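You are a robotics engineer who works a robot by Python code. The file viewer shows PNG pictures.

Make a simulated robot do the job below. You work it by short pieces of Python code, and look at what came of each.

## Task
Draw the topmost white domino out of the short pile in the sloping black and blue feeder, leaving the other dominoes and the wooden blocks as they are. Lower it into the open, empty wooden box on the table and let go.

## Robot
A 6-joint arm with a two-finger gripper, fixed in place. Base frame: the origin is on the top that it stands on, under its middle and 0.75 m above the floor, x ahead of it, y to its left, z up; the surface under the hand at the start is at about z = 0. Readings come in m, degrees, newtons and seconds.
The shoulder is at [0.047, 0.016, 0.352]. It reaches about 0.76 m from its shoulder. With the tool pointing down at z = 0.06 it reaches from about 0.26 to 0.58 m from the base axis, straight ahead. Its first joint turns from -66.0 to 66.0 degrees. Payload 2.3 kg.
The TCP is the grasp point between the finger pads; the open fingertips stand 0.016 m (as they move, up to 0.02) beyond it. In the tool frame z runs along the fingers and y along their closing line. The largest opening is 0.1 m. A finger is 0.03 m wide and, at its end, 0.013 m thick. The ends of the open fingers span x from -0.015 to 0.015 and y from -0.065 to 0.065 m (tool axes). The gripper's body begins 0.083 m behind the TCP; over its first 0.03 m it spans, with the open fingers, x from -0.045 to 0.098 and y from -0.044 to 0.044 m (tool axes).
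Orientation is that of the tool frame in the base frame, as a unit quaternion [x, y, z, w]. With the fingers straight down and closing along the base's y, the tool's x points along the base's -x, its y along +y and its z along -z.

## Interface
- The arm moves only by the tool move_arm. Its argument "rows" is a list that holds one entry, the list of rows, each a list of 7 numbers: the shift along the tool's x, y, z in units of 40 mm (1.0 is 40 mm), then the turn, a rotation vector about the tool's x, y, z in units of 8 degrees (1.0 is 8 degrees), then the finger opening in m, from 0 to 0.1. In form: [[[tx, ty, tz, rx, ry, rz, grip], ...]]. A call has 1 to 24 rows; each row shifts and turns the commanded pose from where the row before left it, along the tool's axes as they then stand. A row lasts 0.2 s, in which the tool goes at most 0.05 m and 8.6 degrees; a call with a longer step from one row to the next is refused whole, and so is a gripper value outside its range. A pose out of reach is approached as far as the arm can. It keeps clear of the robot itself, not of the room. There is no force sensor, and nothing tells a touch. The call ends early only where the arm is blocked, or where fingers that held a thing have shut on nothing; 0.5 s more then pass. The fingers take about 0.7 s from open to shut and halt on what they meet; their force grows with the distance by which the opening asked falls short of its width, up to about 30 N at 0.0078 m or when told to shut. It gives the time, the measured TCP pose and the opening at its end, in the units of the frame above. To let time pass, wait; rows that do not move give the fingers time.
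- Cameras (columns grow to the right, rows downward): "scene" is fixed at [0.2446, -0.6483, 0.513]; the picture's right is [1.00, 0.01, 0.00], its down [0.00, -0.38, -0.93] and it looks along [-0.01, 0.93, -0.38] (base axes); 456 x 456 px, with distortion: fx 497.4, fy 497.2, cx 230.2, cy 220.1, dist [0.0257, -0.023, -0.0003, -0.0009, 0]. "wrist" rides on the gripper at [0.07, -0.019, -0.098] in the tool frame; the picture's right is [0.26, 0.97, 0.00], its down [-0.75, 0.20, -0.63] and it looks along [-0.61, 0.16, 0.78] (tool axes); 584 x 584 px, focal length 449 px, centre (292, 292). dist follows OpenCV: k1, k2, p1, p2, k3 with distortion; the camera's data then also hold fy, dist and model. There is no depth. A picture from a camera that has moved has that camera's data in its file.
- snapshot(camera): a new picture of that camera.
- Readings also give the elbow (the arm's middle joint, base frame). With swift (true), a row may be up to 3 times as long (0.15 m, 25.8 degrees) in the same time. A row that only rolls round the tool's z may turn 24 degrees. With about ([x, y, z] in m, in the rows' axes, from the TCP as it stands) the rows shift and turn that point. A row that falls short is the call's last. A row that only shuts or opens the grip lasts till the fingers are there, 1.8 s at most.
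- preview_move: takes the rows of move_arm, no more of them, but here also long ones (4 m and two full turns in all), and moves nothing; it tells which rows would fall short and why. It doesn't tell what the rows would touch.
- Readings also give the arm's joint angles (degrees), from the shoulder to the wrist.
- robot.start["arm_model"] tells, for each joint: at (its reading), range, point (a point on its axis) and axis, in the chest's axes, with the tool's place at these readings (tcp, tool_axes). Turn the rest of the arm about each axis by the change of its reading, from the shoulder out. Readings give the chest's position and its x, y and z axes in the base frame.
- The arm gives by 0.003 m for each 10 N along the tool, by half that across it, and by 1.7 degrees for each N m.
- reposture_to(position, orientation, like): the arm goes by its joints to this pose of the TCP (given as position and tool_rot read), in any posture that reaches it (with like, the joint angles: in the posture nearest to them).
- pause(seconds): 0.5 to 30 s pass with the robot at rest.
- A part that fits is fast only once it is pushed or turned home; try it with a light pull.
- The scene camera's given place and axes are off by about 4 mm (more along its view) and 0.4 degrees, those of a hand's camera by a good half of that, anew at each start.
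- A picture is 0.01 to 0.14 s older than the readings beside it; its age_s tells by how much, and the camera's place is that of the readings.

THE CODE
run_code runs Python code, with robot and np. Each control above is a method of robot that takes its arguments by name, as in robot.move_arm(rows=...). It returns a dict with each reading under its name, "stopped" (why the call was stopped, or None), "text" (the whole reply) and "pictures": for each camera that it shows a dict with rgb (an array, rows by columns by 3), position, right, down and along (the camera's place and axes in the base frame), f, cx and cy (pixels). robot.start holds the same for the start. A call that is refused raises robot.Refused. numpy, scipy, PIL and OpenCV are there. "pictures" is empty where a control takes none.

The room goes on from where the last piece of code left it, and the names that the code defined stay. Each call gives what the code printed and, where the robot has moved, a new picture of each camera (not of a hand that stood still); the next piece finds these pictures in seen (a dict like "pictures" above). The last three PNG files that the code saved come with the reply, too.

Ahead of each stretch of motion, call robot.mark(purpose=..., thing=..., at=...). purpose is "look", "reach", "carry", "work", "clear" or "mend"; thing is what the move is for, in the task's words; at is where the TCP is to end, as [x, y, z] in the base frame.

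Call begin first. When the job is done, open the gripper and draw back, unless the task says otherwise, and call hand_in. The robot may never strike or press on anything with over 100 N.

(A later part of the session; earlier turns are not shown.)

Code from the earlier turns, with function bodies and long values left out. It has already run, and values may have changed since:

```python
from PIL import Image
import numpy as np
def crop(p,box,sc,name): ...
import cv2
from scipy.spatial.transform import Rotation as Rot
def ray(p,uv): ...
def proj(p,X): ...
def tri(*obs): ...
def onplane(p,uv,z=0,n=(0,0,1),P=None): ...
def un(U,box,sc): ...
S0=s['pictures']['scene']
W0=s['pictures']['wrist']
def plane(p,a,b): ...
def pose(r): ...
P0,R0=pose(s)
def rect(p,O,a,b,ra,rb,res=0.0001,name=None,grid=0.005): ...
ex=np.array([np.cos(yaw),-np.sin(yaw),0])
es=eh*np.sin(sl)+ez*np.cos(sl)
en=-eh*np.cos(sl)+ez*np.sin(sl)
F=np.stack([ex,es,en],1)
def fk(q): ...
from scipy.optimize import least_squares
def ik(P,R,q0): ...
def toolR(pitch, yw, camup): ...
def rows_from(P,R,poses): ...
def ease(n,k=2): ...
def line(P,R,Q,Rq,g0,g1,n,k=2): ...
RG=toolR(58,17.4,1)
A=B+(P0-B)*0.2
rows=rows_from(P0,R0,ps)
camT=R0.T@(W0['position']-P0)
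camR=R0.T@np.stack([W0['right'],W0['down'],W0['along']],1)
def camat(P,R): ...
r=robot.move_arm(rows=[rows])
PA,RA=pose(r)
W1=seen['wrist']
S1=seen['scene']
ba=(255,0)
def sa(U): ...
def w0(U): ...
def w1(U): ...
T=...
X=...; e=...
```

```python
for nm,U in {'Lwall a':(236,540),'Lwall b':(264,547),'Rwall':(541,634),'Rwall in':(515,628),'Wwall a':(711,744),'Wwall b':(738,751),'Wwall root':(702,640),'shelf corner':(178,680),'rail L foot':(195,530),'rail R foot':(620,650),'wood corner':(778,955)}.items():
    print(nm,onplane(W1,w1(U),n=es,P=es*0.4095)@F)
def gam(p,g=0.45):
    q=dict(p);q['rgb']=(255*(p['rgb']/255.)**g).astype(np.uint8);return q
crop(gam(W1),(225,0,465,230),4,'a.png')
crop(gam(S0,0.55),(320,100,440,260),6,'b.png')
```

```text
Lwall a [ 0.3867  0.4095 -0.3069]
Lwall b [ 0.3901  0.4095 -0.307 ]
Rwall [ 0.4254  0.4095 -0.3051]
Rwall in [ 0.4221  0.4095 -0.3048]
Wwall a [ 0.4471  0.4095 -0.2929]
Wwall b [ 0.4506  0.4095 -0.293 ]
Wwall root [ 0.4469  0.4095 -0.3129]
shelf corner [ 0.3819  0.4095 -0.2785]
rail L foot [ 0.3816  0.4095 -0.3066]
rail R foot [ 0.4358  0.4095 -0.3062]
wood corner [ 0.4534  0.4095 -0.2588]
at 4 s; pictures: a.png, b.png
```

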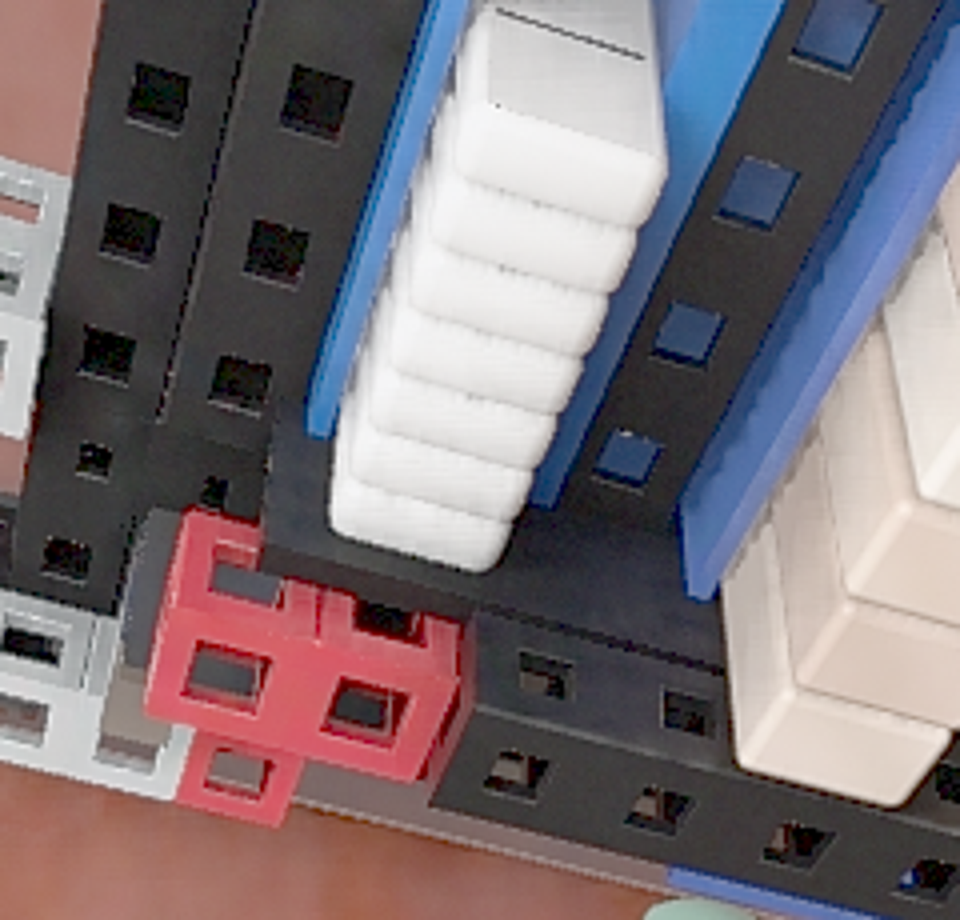

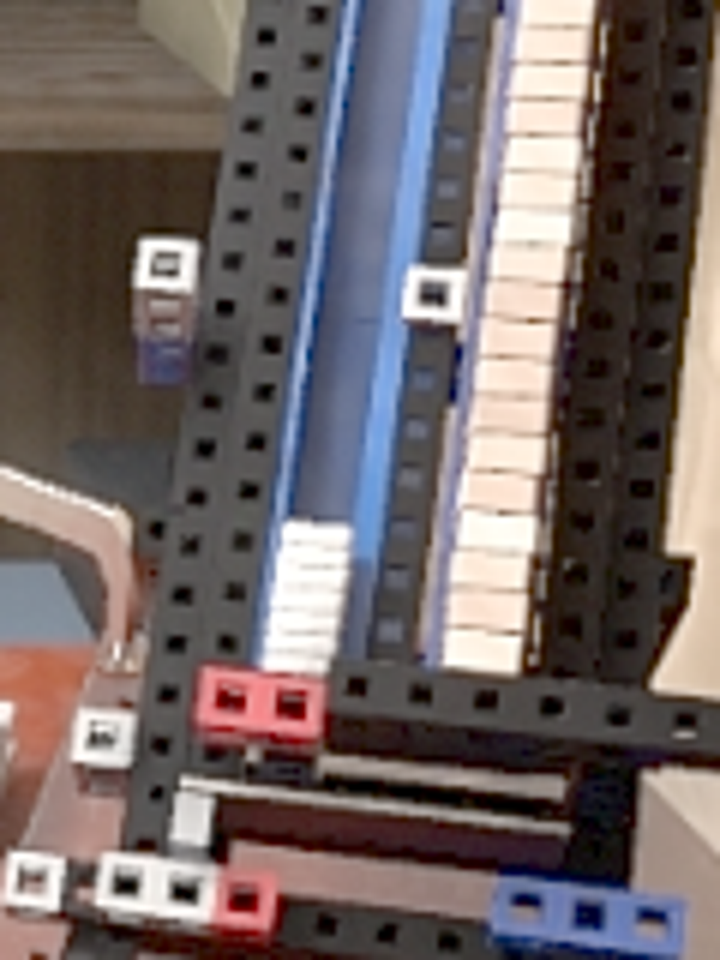

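```python
RG2=toolR(50,17.4,1)
B=F@np.array([0.403,0.481,-0.235])
ps=line(A,RG,B,RG2,0.045,0.036,7)
rows=rows_from(A,RG,ps)
robot.mark(purpose='reach',thing='topmost white domino',at=B.tolist())
r=robot.move_arm(rows=[rows]);print(r['text'])
PB,RB=pose(r);print(B,PB,PB@F,np.degrees(Rot.from_matrix(RG2.T@RB).as_rotvec()),(PA-A)@F,np.degrees(Rot.from_matrix(RG.T@RA).as_rotvec()))
```

```text
time: 5.5
position: [0.5318, 0.3497, 0.2152]
tool_rot: [0.756, 0.559, 0.273, -0.202]
gripper_width: 0.037
joint angles: [-24.0, 58.7, 0.0, 62.9, 48.0, 40.4, 98.5]
elbow: [0.2902, 0.13, 0.4862]
joints allow a turn about the tool's z of: [70.0, -270.0]
chest position: [-0.0003, -0.0003, 0.3533]
chest axes: [[1.0, 0.0, 0.0], [0.0, 1.0, 0.0], [0.0, 0.0, 1.0]]
[0.5314 0.3481 0.2131] [0.5318 0.3497 0.2152] [ 0.4029  0.4836 -0.2349] [ 0.2426 -0.2807 -0.2718] [-0.0012  0.0007  0.0005] [ 0.184  -0.0473 -0.0857]
at 6 s; pictures: scene, wrist
```

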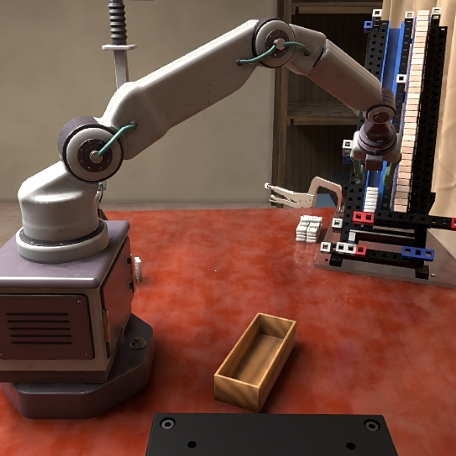

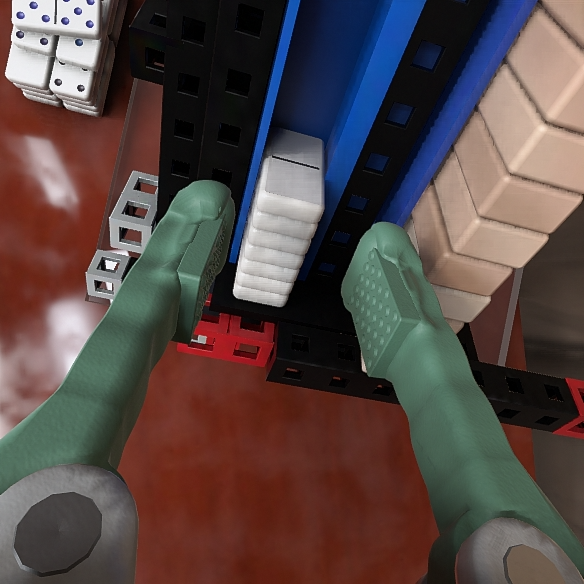

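```python
W2=seen['wrist'];S2=seen['scene']
r2=robot.snapshot(camera='wrist');print(r2['text'])
print({k:v for k,v in W2.items() if k!='rgb'})
print({k:v for k,v in r2['pictures']['wrist'].items() if k!='rgb'})
crop(gam(W2,0.8),(215,115,355,325),5,'a.png')
crop(gam(W2,0.6),(70,160,320,390),4,'b.png')
crop(gam(S2,0.6),(340,125,410,230),9,'c.png')
```

```text
taken
{'position': array([0.5102, 0.3454, 0.3353]), 'right': array([ 0.9817, -0.0956,  0.1651]), 'down': array([-0.0977, -0.9952,  0.0052]), 'along': array([ 0.1638, -0.0213, -0.9862]), 'f': 448.7, 'cx': 292.0, 'cy': 292.0, 'age_s': 0.041}
{'position': array([0.5102, 0.3454, 0.3353]), 'right': array([ 0.9817, -0.0956,  0.1651]), 'down': array([-0.0977, -0.9952,  0.0052]), 'along': array([ 0.1638, -0.0213, -0.9862]), 'f': 448.7, 'cx': 292.0, 'cy': 292.0, 'age_s': 0.041}
at 6 s; pictures: a.png, b.png, c.png
```

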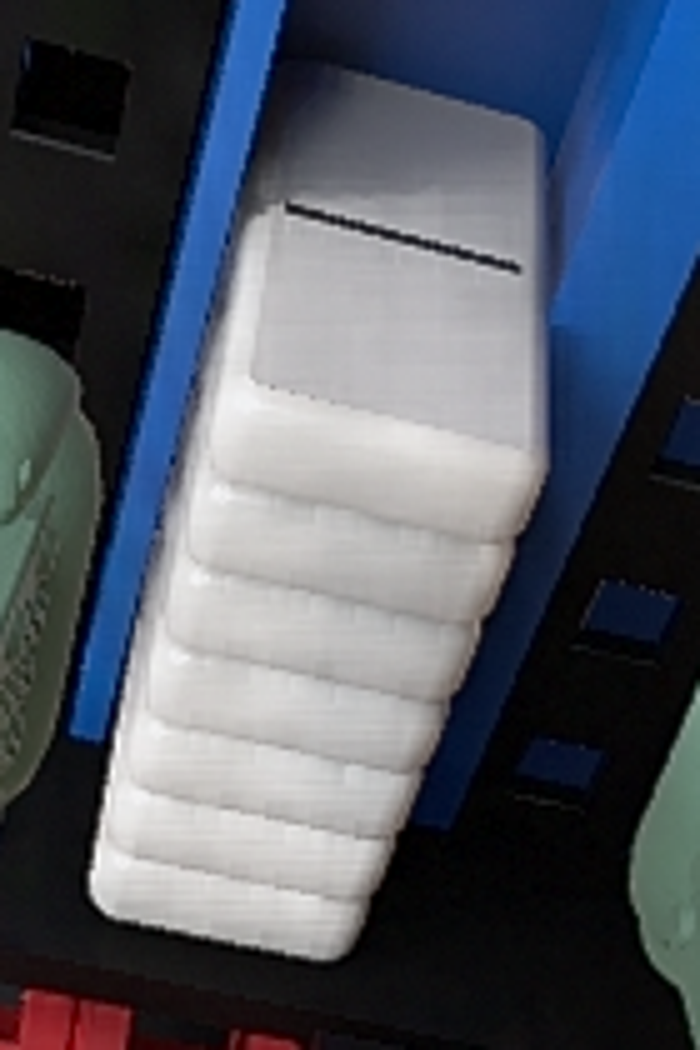

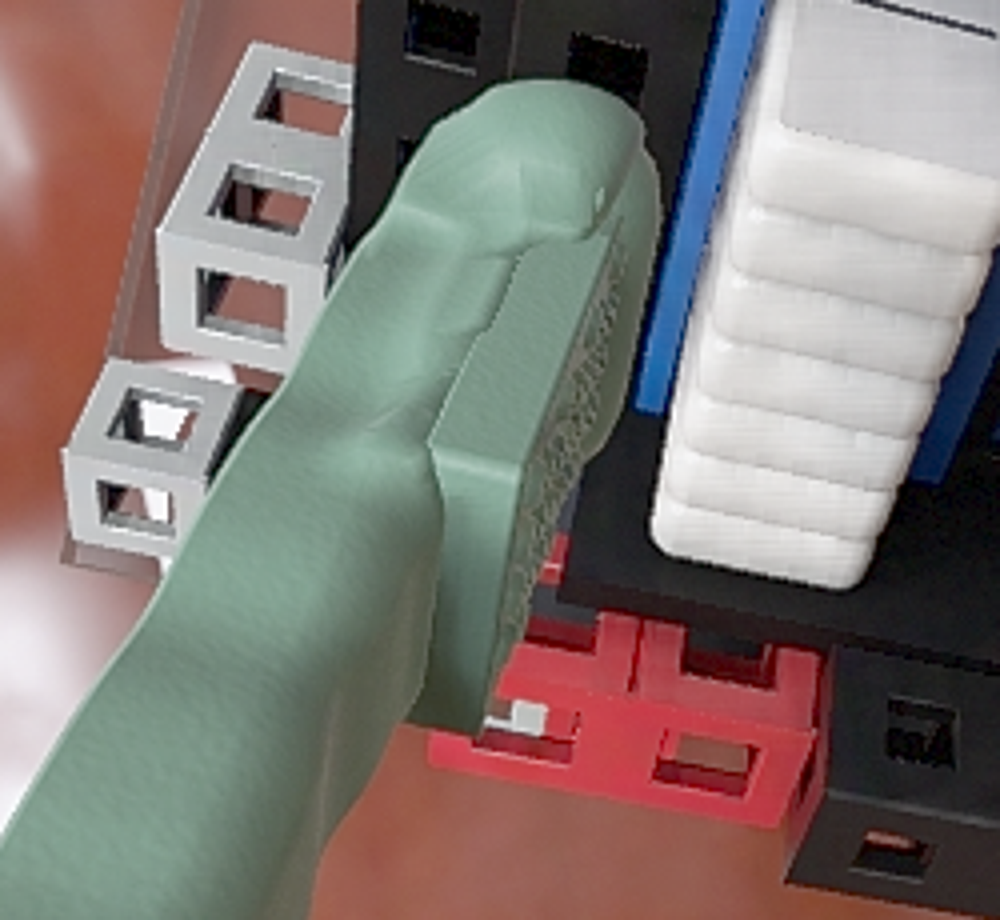

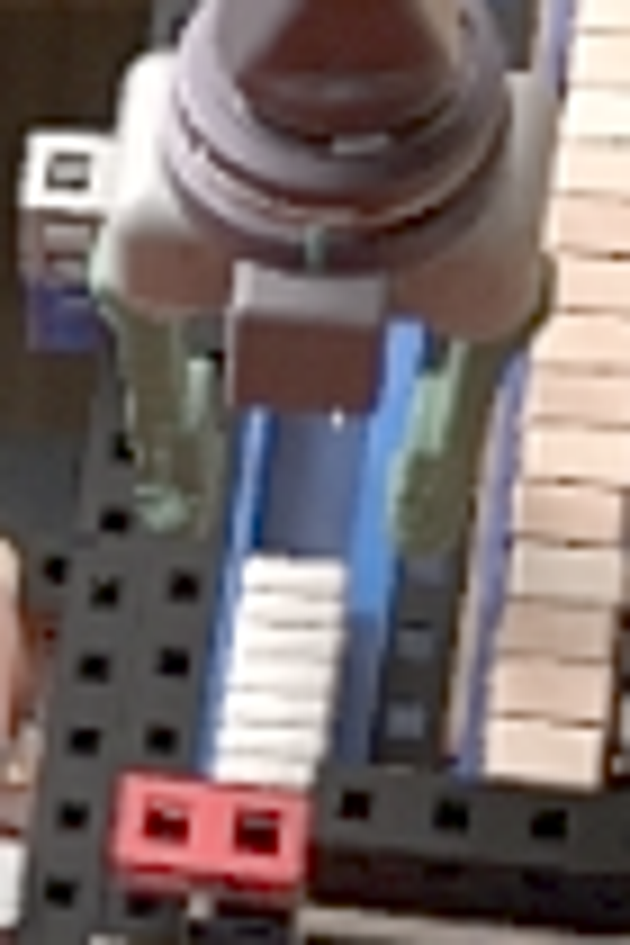

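```python
def crop2(p,box,sc,g=0.7):
    im=Image.fromarray(gam(p,g)['rgb']).crop(box);im=np.array(im.resize((im.width*sc,im.height*sc),Image.BICUBIC))
    for u in range(box[0],box[2]):
        if u%10==0:
            x=int((u-box[0]+.5)*sc);cv2.line(im,(x,0),(x,8),(255,255,0),1);cv2.putText(im,str(u),(x-12,20),0,0.4,(255,255,0))
    for v in range(box[1],box[3]):
        if v%10==0:
            y=int((v-box[1]+.5)*sc);cv2.line(im,(0,y),(8,y),(255,255,0),1);cv2.putText(im,str(v),(10,y+4),0,0.4,(255,255,0))
    return im
Image.fromarray(crop2(W0,(405,160,530,320),7)).save('a.png')
Image.fromarray(crop2(W1,(155,30,305,210),6)).save('b.png')
Image.fromarray(crop2(W2,(330,215,450,390),6)).save('c.png')
```

```text
at 6 s; pictures: a.png, b.png, c.png
```

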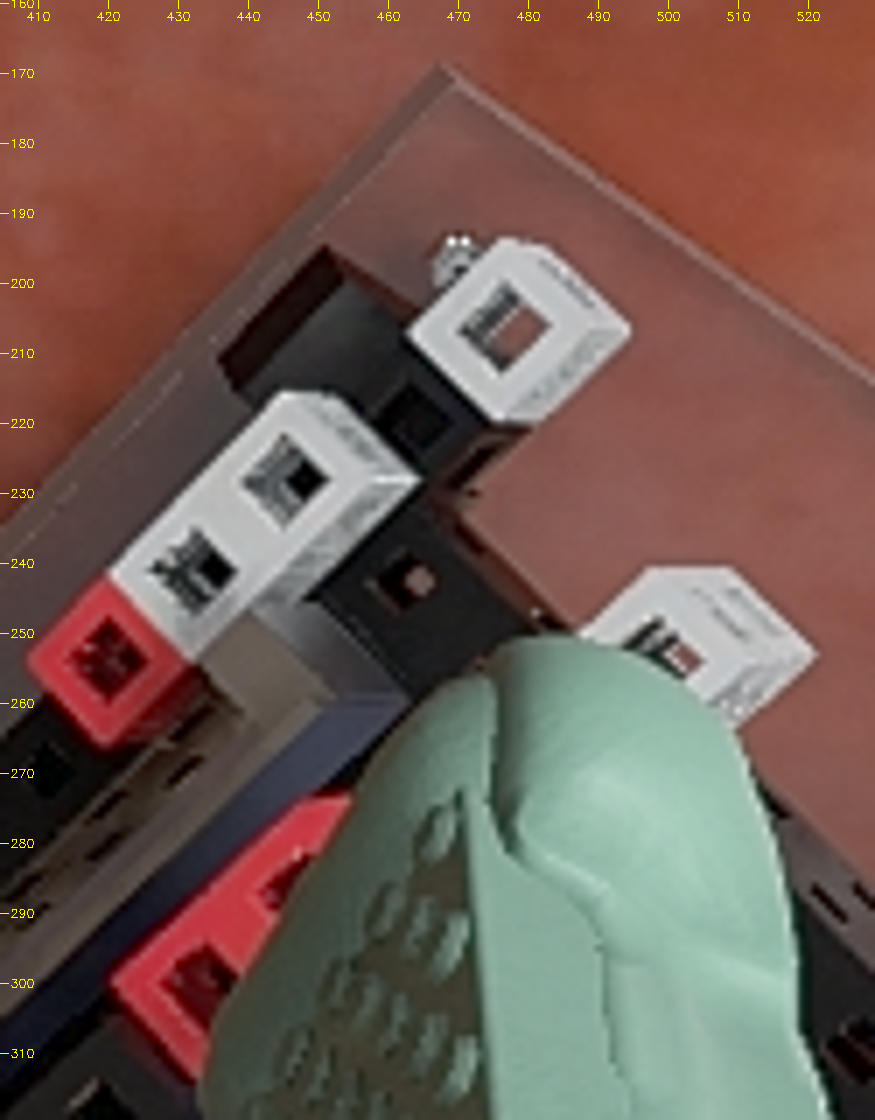

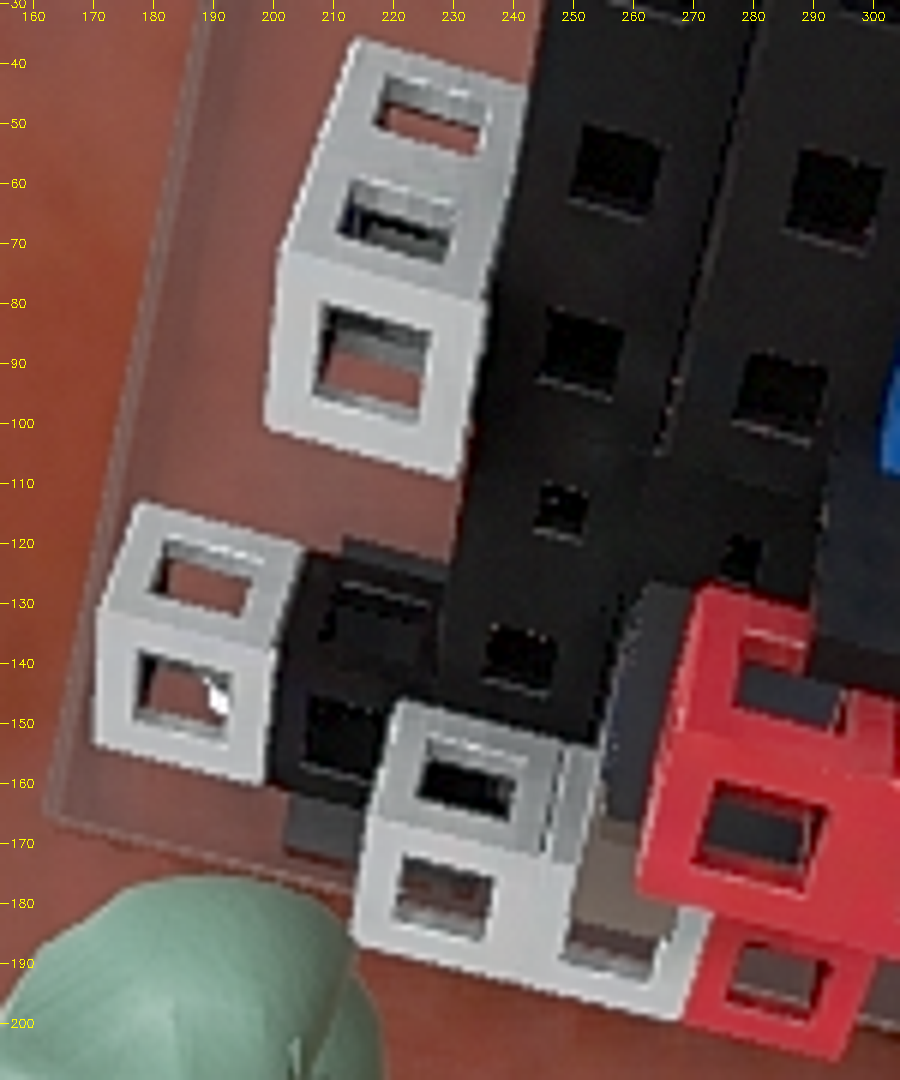

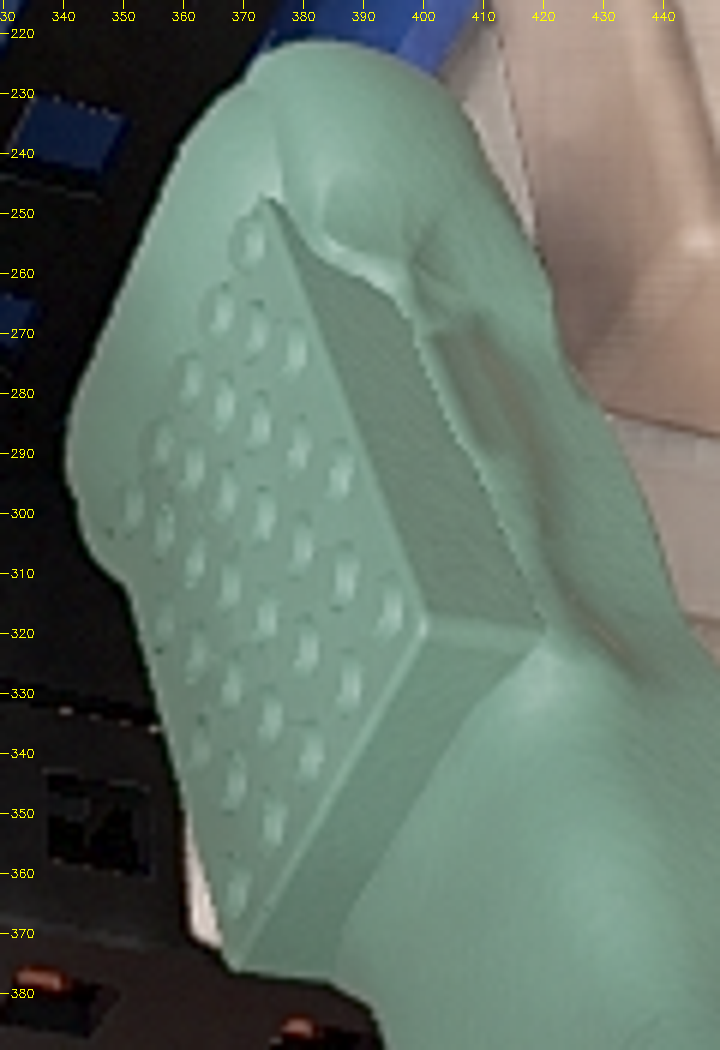

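```python
a0=lambda U:un(U,(405,160),7); a1=lambda U:un(U,(155,30),6); a2=lambda U:un(U,(70,160),4); w2=lambda U:un(U,(215,115),5)
OB={'wBL':{0:a0((503,236)),1:a1((96,745)),2:a2((71,539))},
'wBR':{0:a0((408,332)),1:a1((263,783))},
'wTR':{0:a0((503,423)),1:a1((276,645))},
'wTL':{0:a0((600,328)),1:a1((99,606)),2:a2((63,450))},
'wTLb':{0:a0((632,329)),1:a1((139,502)),2:a2((109,360))},
'w2BL':{0:a0((650,568)),1:a1((265,428)),2:a2((163,347))},
'w2TL':{1:a1((281,256)),2:a2((158,229))},
'w2TLb':{0:a0((818,654)),1:a1((358,37)),2:a2((253,43))},
'waBL':{0:a0((281,392)),1:a1((353,944))},
'waTLb':{0:a0((420,480)),1:a1((398,701))},
'rBR':{0:a0((27,660)),1:a1((836,1061))},
'rBL':{0:a0((106,573)),1:a1((686,1023))},
'r2BR':{0:a0((110,983)),1:w1((372,977)),2:a2((778,828))},
'r2BL':{0:a0((305,797)),1:a1((637,886)),2:a2((429,762))},
'divL':{1:w1((470,12)),2:w2((286,206))},
'divR':{1:w1((656,72)),2:w2((521,270))},
'LW':{1:w1((236,540)),2:w2((70,738))},
'RW':{1:w1((541,634)),2:w2((451,830))},
'hR1':{1:w1((633,577)),2:w2((558,772))},
'hR2':{1:w1((709,421)),2:w2((628,621))},
'shelf':{1:un((265,540),(225,0),4),2:a2((560,572))},
}
b1=lambda U:un(U,(150,165),3)
PAD={0:[un((424,478),(0,140),4),un((424,766),(0,140),4),w0((531,553)),w0((412,720))],
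1:[b1((112,322)),b1((86,527)),b1((785,467)),b1((684,635))],
2:[a2((522,466)),a2((482,734)),un((424,628),(330,215),6),un((230,970),(330,215),6)]}
Ws=[W0,W1,W2];TP=[(P0,R0),(PA,RA),(PB,RB)]
for W,(P,R) in zip(Ws,TP): print(R.T@(W['position']-P),np.degrees(Rot.from_matrix(camR.T@R.T@np.stack([W['right'],W['down'],W['along']],1)).as_rotvec()))
def toolpose_from_cam(W):
    M=Rot.from_matrix(np.stack([W['right'],W['down'],W['along']],1)).as_matrix();R=M@Rot.from_matrix(camR).as_matrix().T
    return W['position']-R@camT,R
def solve(usepad=True,useworld=True):
    names=[k for k in OB if k!='shelf'];nv=len(Ws)
    X0=np.array([tri(*[(Ws[i],uv) for i,uv in OB[k].items()])[0] for k in names])
    TPs=[toolpose_from_cam(W) for W in Ws]
    def cams(x):
        t=camT+x[:3];Rc=Rot.from_matrix(camR).as_matrix()@Rot.from_rotvec(x[3:6]).as_matrix();out=[]
        for i,(P,R) in enumerate(TPs):
            d=x[14+6*i:20+6*i];P=P+d[:3];R=R@Rot.from_rotvec(d[3:]).as_matrix();M=R@Rc
            out.append(dict(position=P+R@t,right=M[:,0],down=M[:,1],along=M[:,2],f=448.7*(1+x[6]),cx=291.5,cy=291.5,rgb=Ws[i]['rgb'],P=P,R=R))
        ct=dict(position=t,right=Rc[:,0],down=Rc[:,1],along=Rc[:,2],f=448.7*(1+x[6]),cx=291.5,cy=291.5)
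        return out,ct
    o=14+6*nv
    def f(x):
        C,ct=cams(x);X=x[o:].reshape(-1,3);res=[]
        for j,k in enumerate(names):
            for i,uv in OB[k].items(): res+=list((proj(C[i],X[j])[0]-uv)/(0.4 if useworld else 100))
        for i in range(3):
            w,y,z=x[7],x[8+2*i],x[9+2*i]
            res+=list(((proj(ct,[[w,-y,z],[-w,-y,z],[w,y,z],[-w,y,z]])-PAD[i])/(0.5 if usepad else 100)).ravel())
        res+=list(x[:3]/0.0025)+list(x[3:6]/np.radians(0.3))+[x[6]/0.003]
        for i in range(nv): res+=list(x[14+6*i:17+6*i]/0.0003)+list(x[17+6*i:20+6*i]/np.radians(0.06))
        return np.array(res)
    x0=np.r_[np.zeros(7),0.01,0.043,-0.022,0.025,-0.022,0.022,-0.022,np.zeros(6*nv),X0.ravel()]
    r=least_squares(f,x0,x_scale=0.001);x=r.x
    sd=np.sqrt(np.diag(np.linalg.inv(r.jac.T@r.jac)))
    print('cost',r.cost,len(r.fun)-len(x),'dt',x[:3],sd[:3],'dr',np.degrees(x[3:6]),'f',x[6],'pad',x[7:14])
    C,ct=cams(x);return C,ct,dict(zip(names,x[o:].reshape(-1,3)))
for a in [(False,True),(True,False),(True,True)]:
    C,ct,XX=solve(*a)
    for k in ['divL','divR','LW','RW','hR1','hR2','r2BL','r2BR']: print('  ',k,XX[k]@F)
```

```text
[ 0.0717 -0.0184 -0.0988] [-0.  0. -0.]
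[ 0.071  -0.0185 -0.0982] [-0.1094  0.016   0.1149]
[ 0.0687 -0.0194 -0.099 ] [-0.0113  0.0532  0.168 ]
cost 9.20220801957418 51 dt [0.0006 0.     0.0012] [0.0014 0.0012 0.0022] dr [0.0716 0.007  0.1547] f 0.0002972127637054981 pad [ 0.0106  0.0426 -0.021   0.026  -0.0201  0.0231 -0.0205]
   divL [ 0.3935  0.4739 -0.3029]
   divR [ 0.4123  0.4744 -0.3016]
   LW [ 0.3864  0.416  -0.2987]
   RW [ 0.4239  0.415  -0.2984]
   hR1 [ 0.4317  0.4241 -0.3   ]
   hR2 [ 0.4316  0.4443 -0.2996]
   r2BL [ 0.3716  0.3892 -0.2635]
   r2BR [ 0.4124  0.3895 -0.2627]
cost 19.82008997548448 51 dt [-0.0001 -0.0003 -0.    ] [0.0024 0.0007 0.0025] dr [ 0.0509 -0.2241  0.072 ] f -0.0009596300187255509 pad [ 0.0105  0.0425 -0.0229  0.0259 -0.022   0.023  -0.0224]
   divL [ 0.3923  0.4736 -0.3009]
   divR [ 0.4109  0.4743 -0.2993]
   LW [ 0.385   0.4158 -0.2968]
   RW [ 0.4224  0.415  -0.2962]
   hR1 [ 0.4302  0.4242 -0.2977]
   hR2 [ 0.4301  0.4444 -0.2973]
   r2BL [ 0.3706  0.3897 -0.2609]
   r2BR [ 0.4113  0.3898 -0.2604]
cost 30.856937285972 51 dt [-0.     -0.001   0.0004] [0.0013 0.0004 0.0021] dr [0.1609 0.0794 0.0935] f -0.0010631680735732913 pad [ 0.0105  0.0427 -0.022   0.0261 -0.021   0.0232 -0.0215]
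   divL [ 0.3926  0.4742 -0.3017]
   divR [ 0.4113  0.4747 -0.3004]
   LW [ 0.3855  0.4162 -0.2978]
   RW [ 0.4231  0.4153 -0.2974]
   hR1 [ 0.4308  0.4245 -0.299 ]
   hR2 [ 0.4307  0.4447 -0.2985]
   r2BL [ 0.3708  0.3893 -0.2626]
   r2BR [ 0.4117  0.3897 -0.2618]
at 6 s; pictures: none, as the robot has not moved
```

```python
camT=np.array([0.070,-0.019,-0.098])
camR=Rot.from_matrix([R.T@np.stack([W['right'],W['down'],W['along']],1) for W,(P,R) in zip(Ws,TP)]).mean().as_matrix()
C,ct,XX=solve()
for k in XX: print('  ',k,XX[k]@F)
for c_ in C: print(c_['P'],c_['P']@F)
print(F.T@C[2]['R'])
i1=rect(C[1],en*-0.2775,ex,-es,(0.38,0.425),(-0.49,-0.405))
i2=rect(C[2],en*-0.2775,ex,-es,(0.38,0.425),(-0.49,-0.405))
Image.fromarray(np.hstack([i1,i2])).save('a.png')
st=(XX['divL']+XX['divR'])@es/2
i1=rect(C[1],es*st,ex,en,(0.38,0.425),(-0.33,-0.265))
i2=rect(C[2],es*st,ex,en,(0.38,0.425),(-0.33,-0.265))
Image.fromarray(np.hstack([i1,i2])).save('b.png')
ct['rgb']=gam(W2,0.7)['rgb']
rect(ct,np.array([0,0.0205,0]),np.array([1,0,0.]),np.array([0,-0.12,0.993]),(-0.03,0.03),(-0.03,0.03),name='c.png')
```

```text
cost 30.211440465347124 51 dt [0.0001 0.0002 0.0011] [0.0013 0.0004 0.0021] dr [ 0.0923 -0.0347  0.0014] f -0.0006589731096402113 pad [ 0.0103  0.0417 -0.0224  0.0254 -0.0215  0.0226 -0.022 ]
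   wBL [ 0.3072  0.3327 -0.3261]
   wBR [ 0.3276  0.3322 -0.327 ]
   wTR [ 0.3275  0.3538 -0.3266]
   wTL [ 0.3074  0.3537 -0.3259]
   wTLb [ 0.3074  0.3528 -0.3463]
   w2BL [ 0.3254  0.3881 -0.3181]
   w2TL [ 0.3248  0.4058 -0.3209]
   w2TLb [ 0.3256  0.4082 -0.3589]
   waBL [ 0.3429  0.3307 -0.3052]
   waTLb [ 0.3423  0.3512 -0.3255]
   rBR [ 0.403   0.3313 -0.3046]
   rBL [ 0.3839  0.3301 -0.3062]
   r2BR [ 0.4124  0.3895 -0.2622]
   r2BL [ 0.3715  0.3891 -0.263 ]
   divL [ 0.3933  0.4736 -0.3025]
   divR [ 0.4121  0.4742 -0.3012]
   LW [ 0.3862  0.4158 -0.2983]
   RW [ 0.4238  0.4148 -0.298 ]
   hR1 [ 0.4316  0.424  -0.2997]
   hR2 [ 0.4314  0.4442 -0.2993]
[0.3352 0.1135 0.397 ] [0.2859 0.4373 0.0992]
[0.485  0.2799 0.2695] [ 0.3791  0.4726 -0.1384]
[0.5308 0.3485 0.2153] [ 0.4023  0.4827 -0.2338]
[[-0.0042  1.     -0.0035]
 [ 0.9856  0.0035 -0.1691]
 [-0.1691 -0.0041 -0.9856]]
at 6 s; pictures: a.png, b.png, c.png
```

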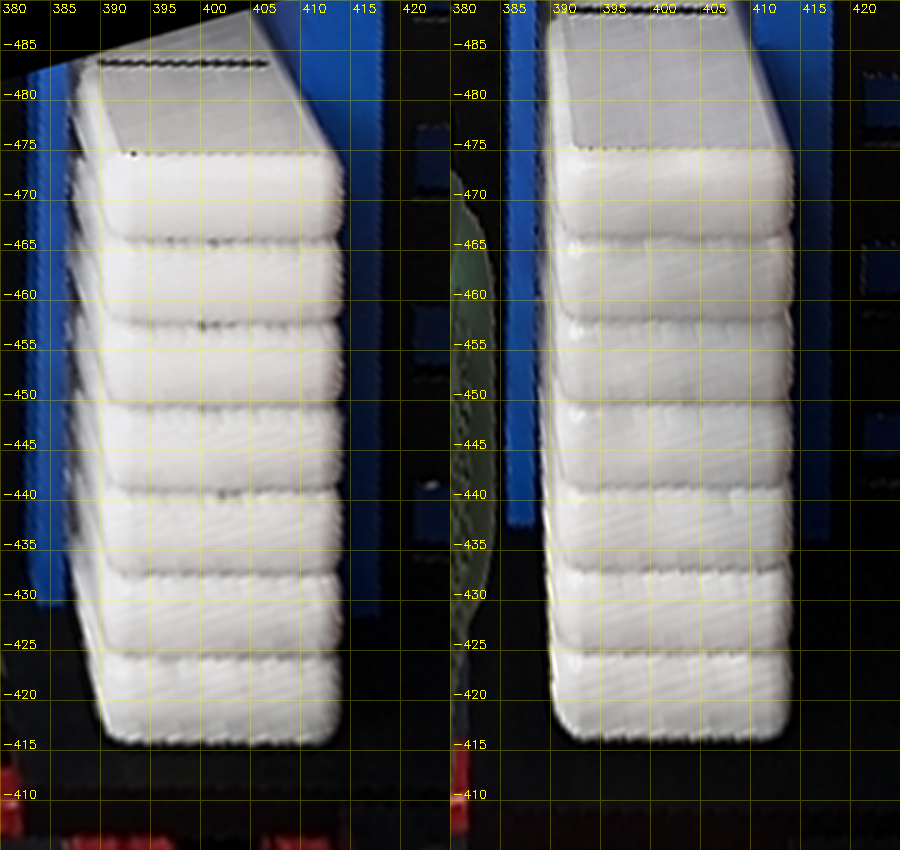

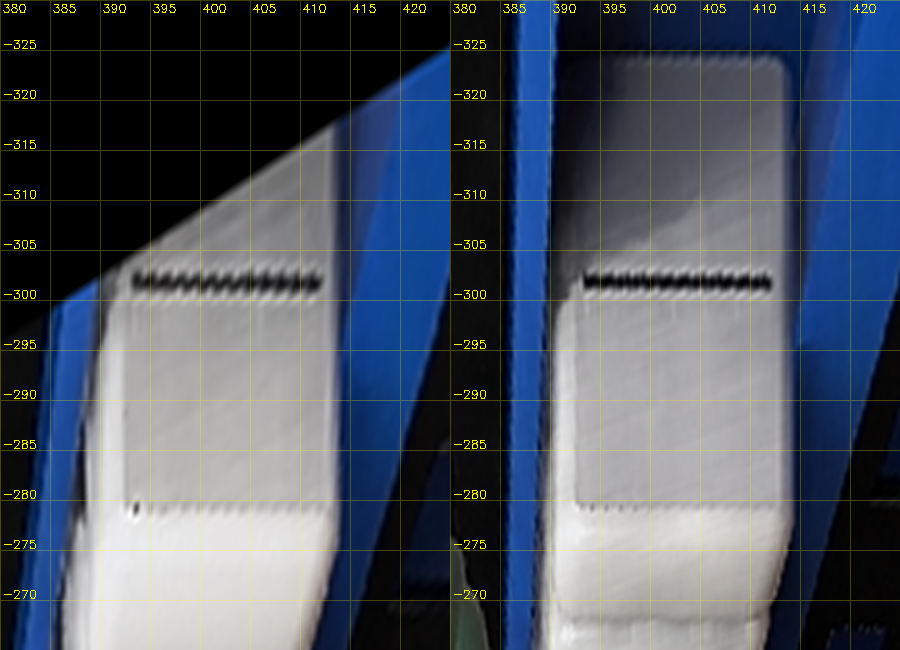

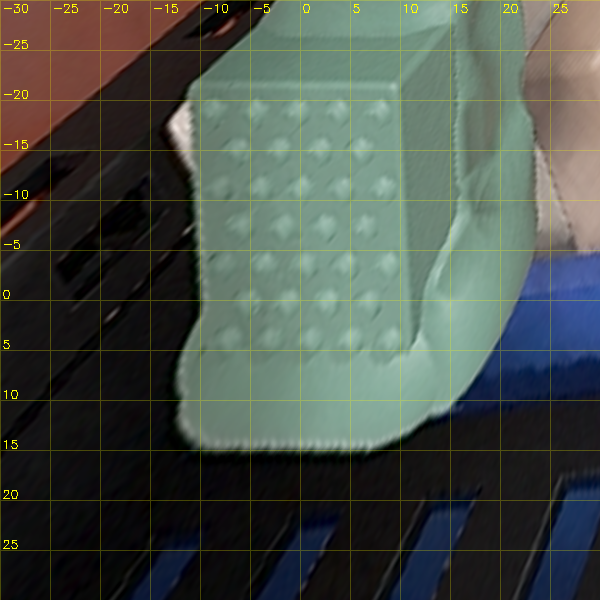

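```python
Pc,Rc_=C[2]['P'],C[2]['R']
G=F@np.array([0.4026,0.480,-0.2742])
rows=rows_from(Pc,Rc_,line(Pc,Rc_,G,Rc_,0.036,0.036,5))
robot.mark(purpose='reach',thing='topmost white domino',at=G.tolist())
r=robot.move_arm(rows=[rows]);print(r['text'])
print(np.array(r['position'])@F, list(r['pictures']))
```

```text
time: 7.0
position: [0.5408, 0.3769, 0.1853]
tool_rot: [0.756, 0.559, 0.273, -0.202]
gripper_width: 0.037
joint angles: [-26.2, 66.7, 0.0, 52.6, 45.5, 40.5, 103.2]
elbow: [0.299, 0.1478, 0.4455]
joints allow a turn about the tool's z of: [70.0, -270.0]
chest position: [-0.0003, -0.0003, 0.3533]
chest axes: [[1.0, 0.0, 0.0], [0.0, 1.0, 0.0], [0.0, 0.0, 1.0]]
[ 0.4033  0.4795 -0.2761] []
at 7 s; pictures: scene, wrist
```

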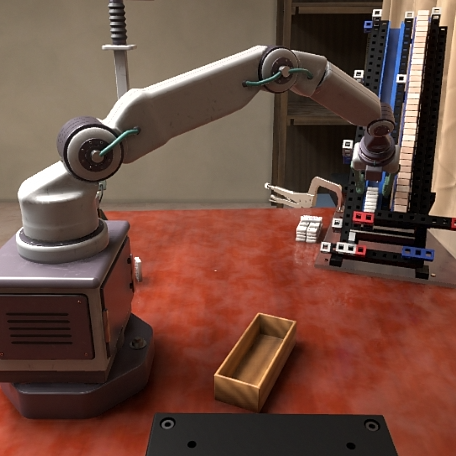

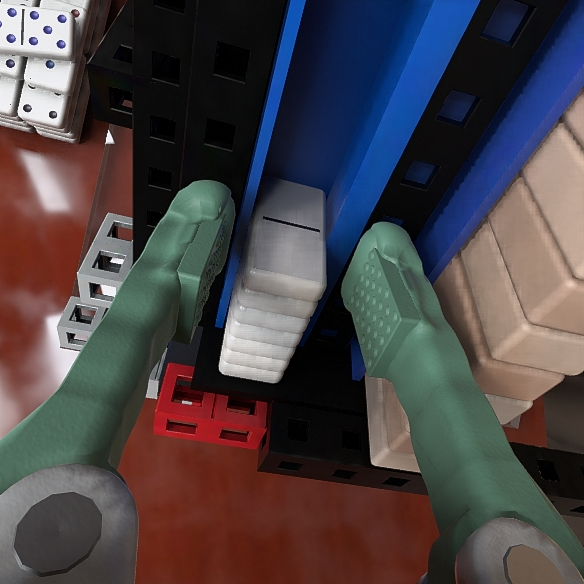

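```python
W3=seen['wrist'];S3=seen['scene']
print(toolpose_from_cam(W3)[0]@F)
crop(gam(W3,0.7),(190,165,390,395),5,'a.png')
crop(gam(W3,0.7),(45,200,295,460),4,'b.png')
Sav=dict(S3);Sav['rgb']=np.mean([robot.snapshot(camera='scene')['pictures']['scene']['rgb'] for _ in range(3)],0).astype(np.uint8)
crop(gam(Sav,0.55),(345,160,405,220),15,'c.png')
```

```text
[ 0.4026  0.4811 -0.275 ]
at 7 s; pictures: a.png, b.png, c.png
```

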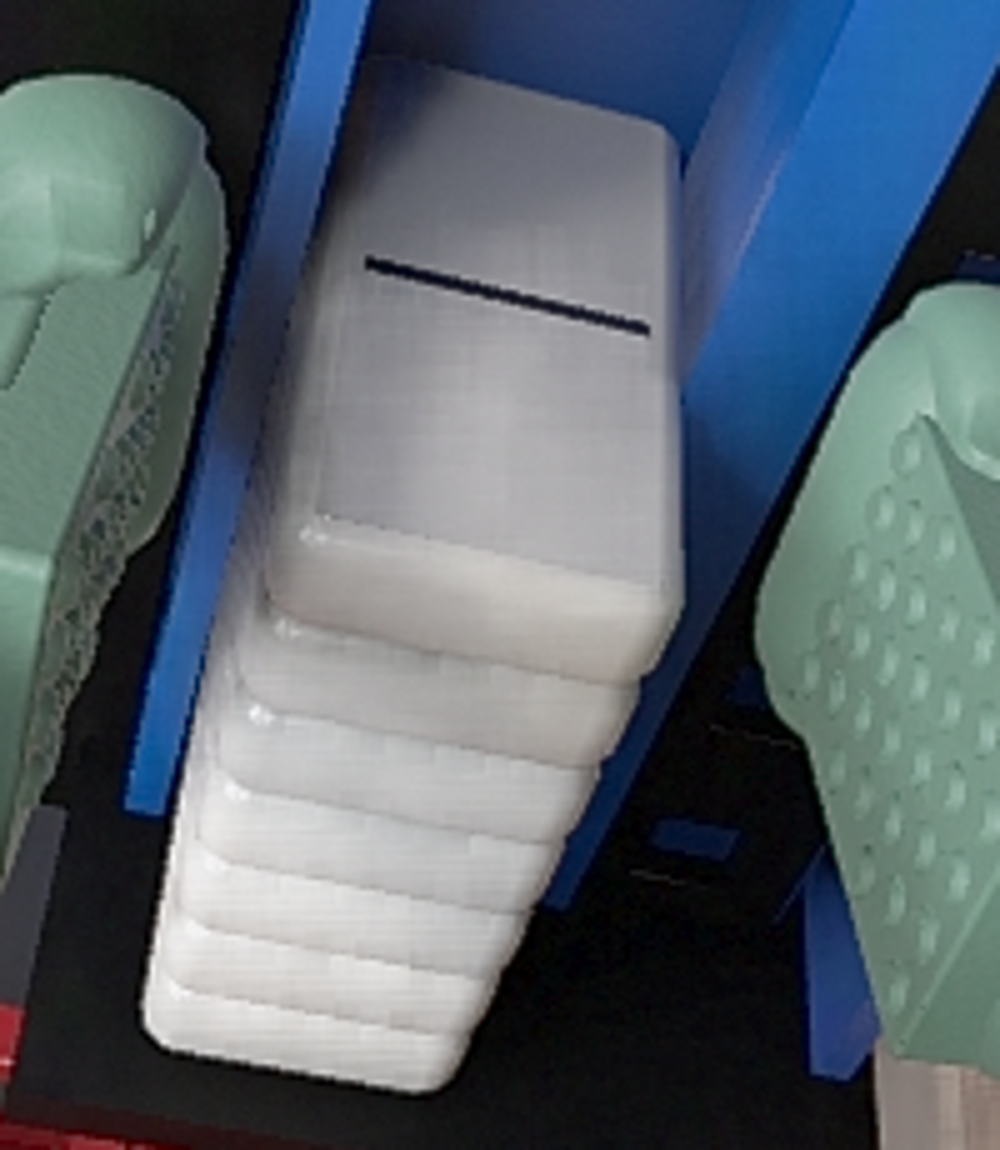

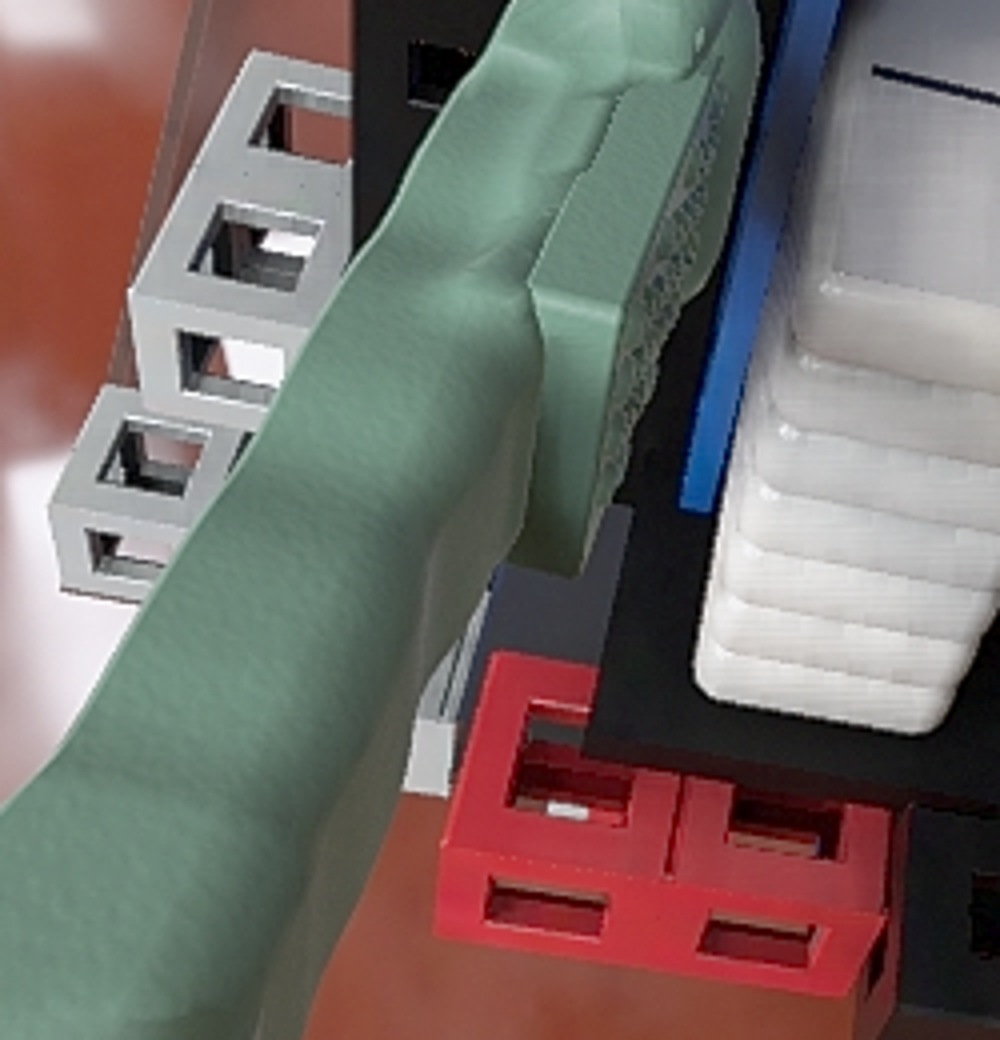

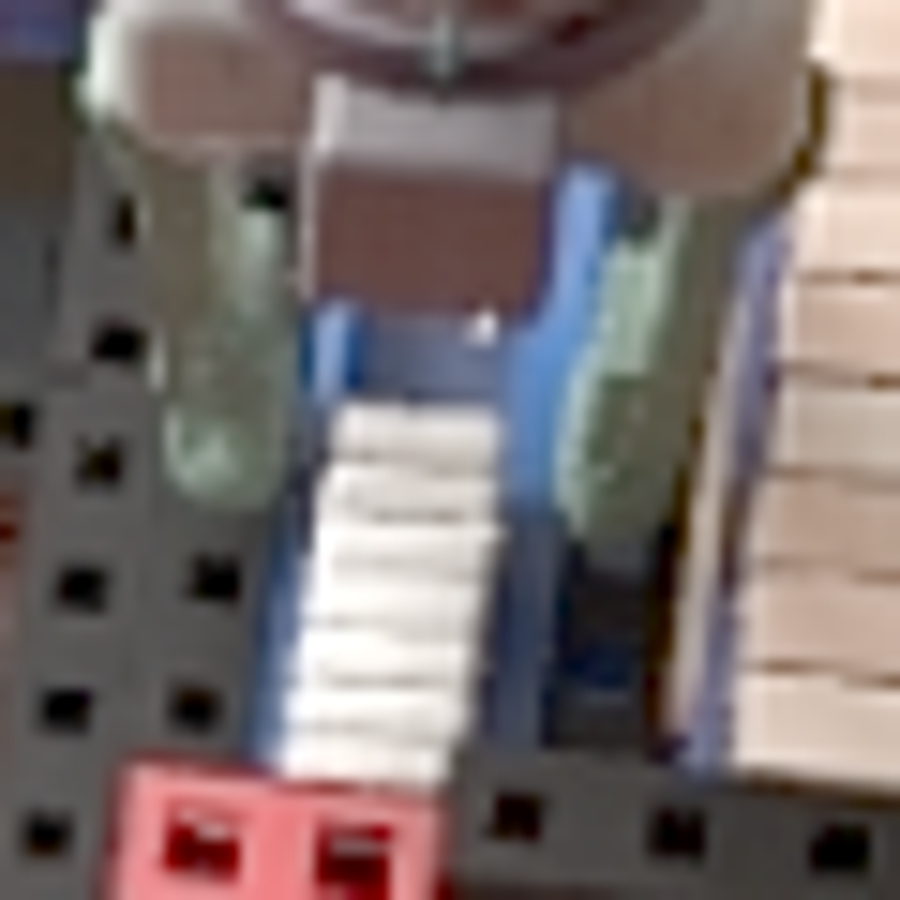

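```python
w3=lambda U:un(U,(190,165),5);a3=lambda U:un(U,(45,200),4)
for k,uv in {'divL':w3((365,261)),'divR':w3((650,331)),'LW':w3((123,808)),'RW':w3((568,911)),'hR1':w3((686,852)),'wBL':a3((62,589)),'wTL':a3((49,506)),'wTLb':a3((104,385)),'w2BL':a3((143,408)),'w2TL':a3((129,291)),'w2TLb':a3((254,51)),'r2BL':a3((436,934)),'r2BR':a3((850,998))}.items(): OB[k][3]=uv
Ws=[W0,W1,W2,W3]
C,ct,XX=solve()
for k in ['divL','divR','LW','RW','hR1','hR2','r2BL','r2BR']: print('  ',k,XX[k]@F,[ (proj(C[i],XX[k])[0]-uv).round(1) for i,uv in OB[k].items()])
for c_ in C: print(c_['P'],c_['P']@F)
Image.fromarray(np.hstack([rect(C[i],en*-0.2775,ex,-es,(0.385,0.42),(-0.49,-0.405)) for i in (1,2,3)])).save('a.png')
rect(gam(S0,0.6),C[0]['P']-C[0]['R'][:,1]*0.056,C[0]['R'][:,0],C[0]['R'][:,2],(-0.04,0.04),(-0.05,0.04),name='b.png')
Image.fromarray(np.hstack([rect(gam(S,0.55),en*-0.2775,ex,-es,(0.355,0.45),(-0.51,-0.40),res=0.0002) for S in (S0,Sav)])).save('c.png')
```

```text
cost 51.07746273126031 77 dt [-0.0009  0.0005  0.0011] [0.0012 0.0003 0.002 ] dr [ 0.2882 -0.0208  0.0307] f -0.0022210177504704623 pad [ 0.0102  0.0412 -0.023   0.0252 -0.0221  0.0224 -0.0225]
   divL [ 0.3935  0.4732 -0.304 ] [array([0.2, 0.2]), array([-0. , -0.1]), array([-0.1,  0. ])]
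   divR [ 0.4125  0.4734 -0.3033] [array([0.2, 0.2]), array([ 0.2, -0.3]), array([-0.3,  0.1])]
   LW [ 0.3862  0.4143 -0.3008] [array([-0.3,  0.1]), array([-0.1, -0.5]), array([0.3, 0.4])]
   RW [ 0.424   0.4144 -0.2991] [array([-0. , -0.1]), array([0.1, 0.1]), array([-0.1, -0.1])]
   hR1 [ 0.4315  0.4238 -0.3004] [array([-0.1, -0.1]), array([-0.5,  0.1]), array([ 0.5, -0.1])]
   hR2 [ 0.4318  0.4436 -0.3006] [array([-0., -0.]), array([0., 0.])]
   r2BL [ 0.3715  0.3886 -0.2638] [array([-0.5,  0.5]), array([0.1, 0.3]), array([-0.3, -0.1]), array([-0.1, -0.2])]
   r2BR [ 0.4127  0.3886 -0.2635] [array([-0.2,  0. ]), array([ 0. , -0.1]), array([0.5, 0.1]), array([-0.5, -0. ])]
[0.3353 0.1135 0.397 ] [0.286  0.4374 0.0993]
[0.4849 0.28   0.2695] [ 0.379   0.4727 -0.1384]
[0.5309 0.349  0.2155] [ 0.4023  0.4832 -0.234 ]
[0.5401 0.3767 0.1869] [ 0.4027  0.4805 -0.2748]
at 7 s; pictures: a.png, b.png, c.png
```

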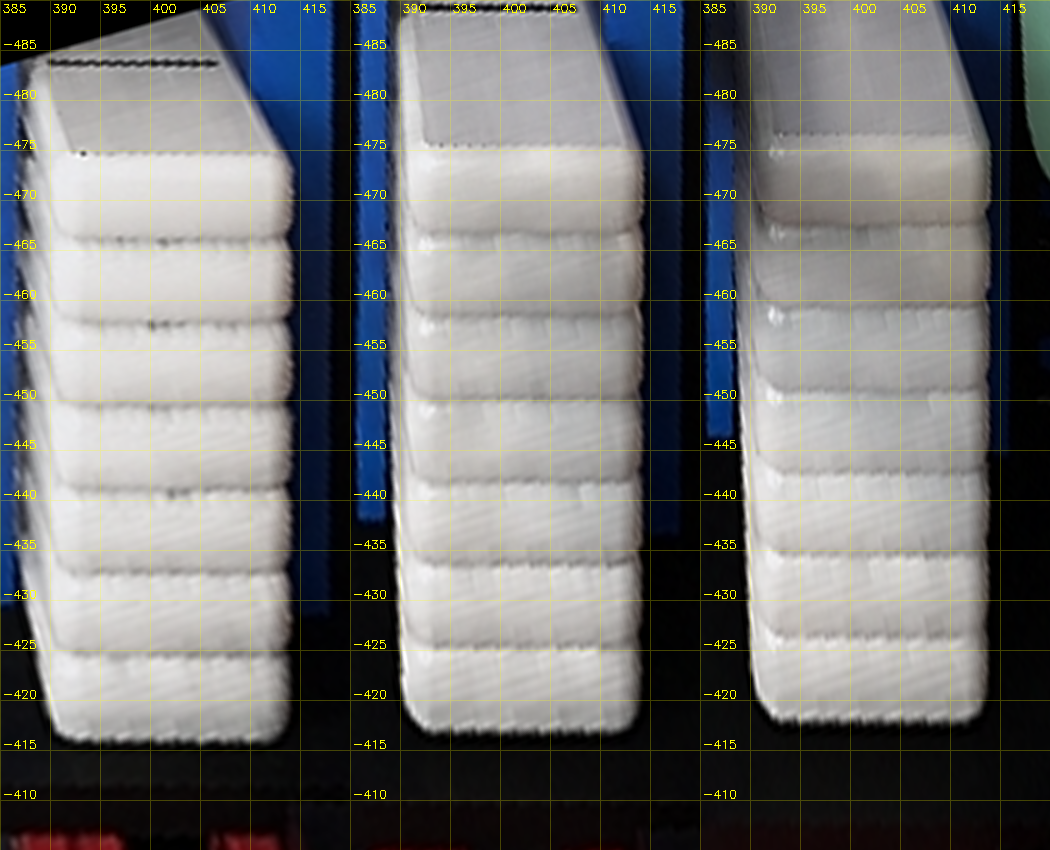

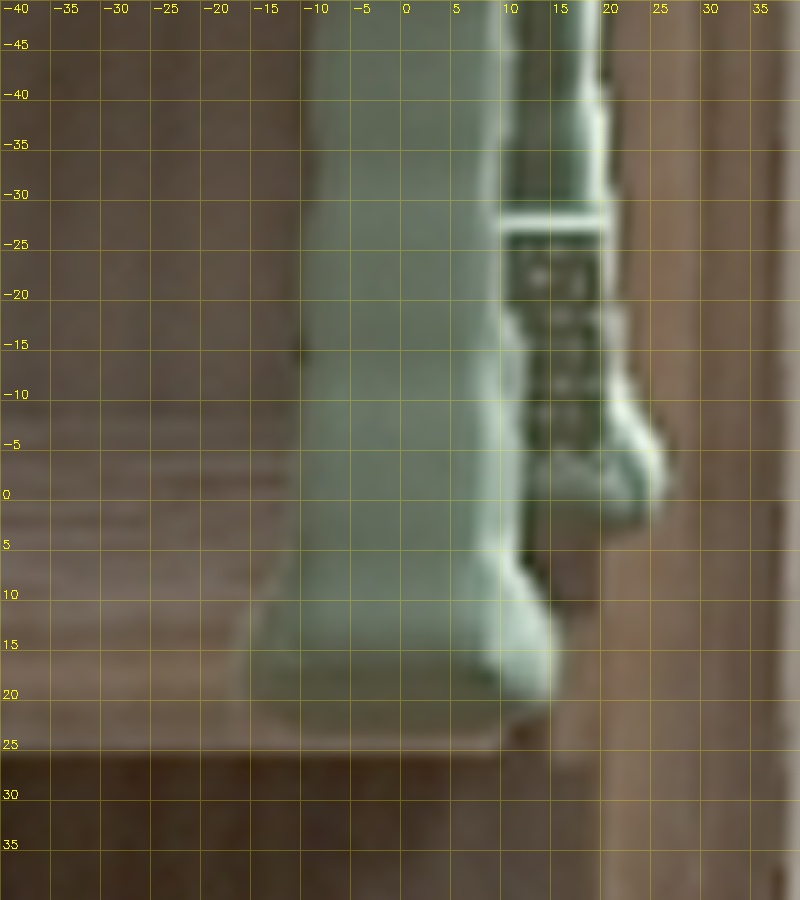

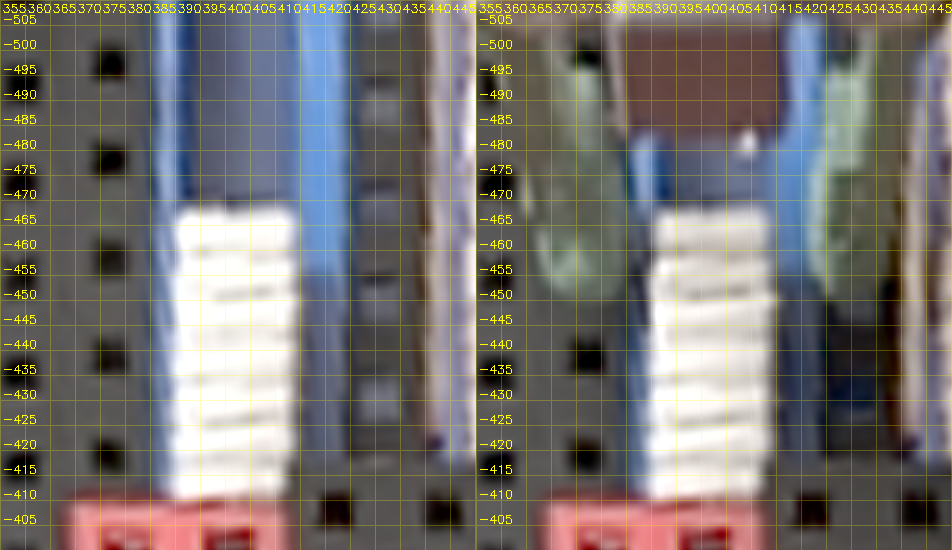

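```python
Image.fromarray(rect(gam(Sav,0.55),en*-0.2775,ex,-es,(0.355,0.45),(-0.515,-0.42),res=0.0001)).save('a.png')
# profiles along s in the scene picture
def prof(S,e0,e1,s0,s1):
    ss=np.arange(s0,s1,0.0005);out=[]
    for s_ in ss:
        uv=proj(S,np.array([F@[e,s_,-0.2775] for e in np.linspace(e0,e1,30)])).astype(np.float32)
        out.append(cv2.remap(S['rgb'].astype(np.float32),uv[None,:,0],uv[None,:,1],cv2.INTER_LINEAR)[0].mean(0))
    return ss,np.array(out)
im=np.full((600,1200,3),255,np.uint8)
for (e0,e1,col) in [(0.393,0.407,(0,0,0)),(0.371,0.380,(255,0,0)),(0.4235,0.428,(0,0,255))]:
  for S,th in ((Sav,2),(S0,1)):
    ss,v=prof(S,e0,e1,0.40,0.52)
    pts=np.stack([(ss-0.4)*10000,590-(v[:,1]/255)**0.5*570],1).astype(np.int32);cv2.polylines(im,[pts],False,col,th)
for g in range(400,520,5):
    cv2.line(im,((g-400)*10,0),((g-400)*10,600),(210,210,210),1);cv2.putText(im,str(g),((g-400)*10+2,595),0,0.4,(0,0,0))
Image.fromarray(im).save('b.png')
Image.fromarray(np.hstack([rect(gam(S,0.55),c_['P']-c_['R'][:,2]*0.0225,c_['R'][:,1],-c_['R'][:,0],(-0.055,0.055),(-0.03,0.06),res=0.0002) for S,c_ in ((S1,C[1]),(S2,C[2]))])).save('c.png')
```

```text
at 7 s; pictures: a.png, b.png, c.png
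```

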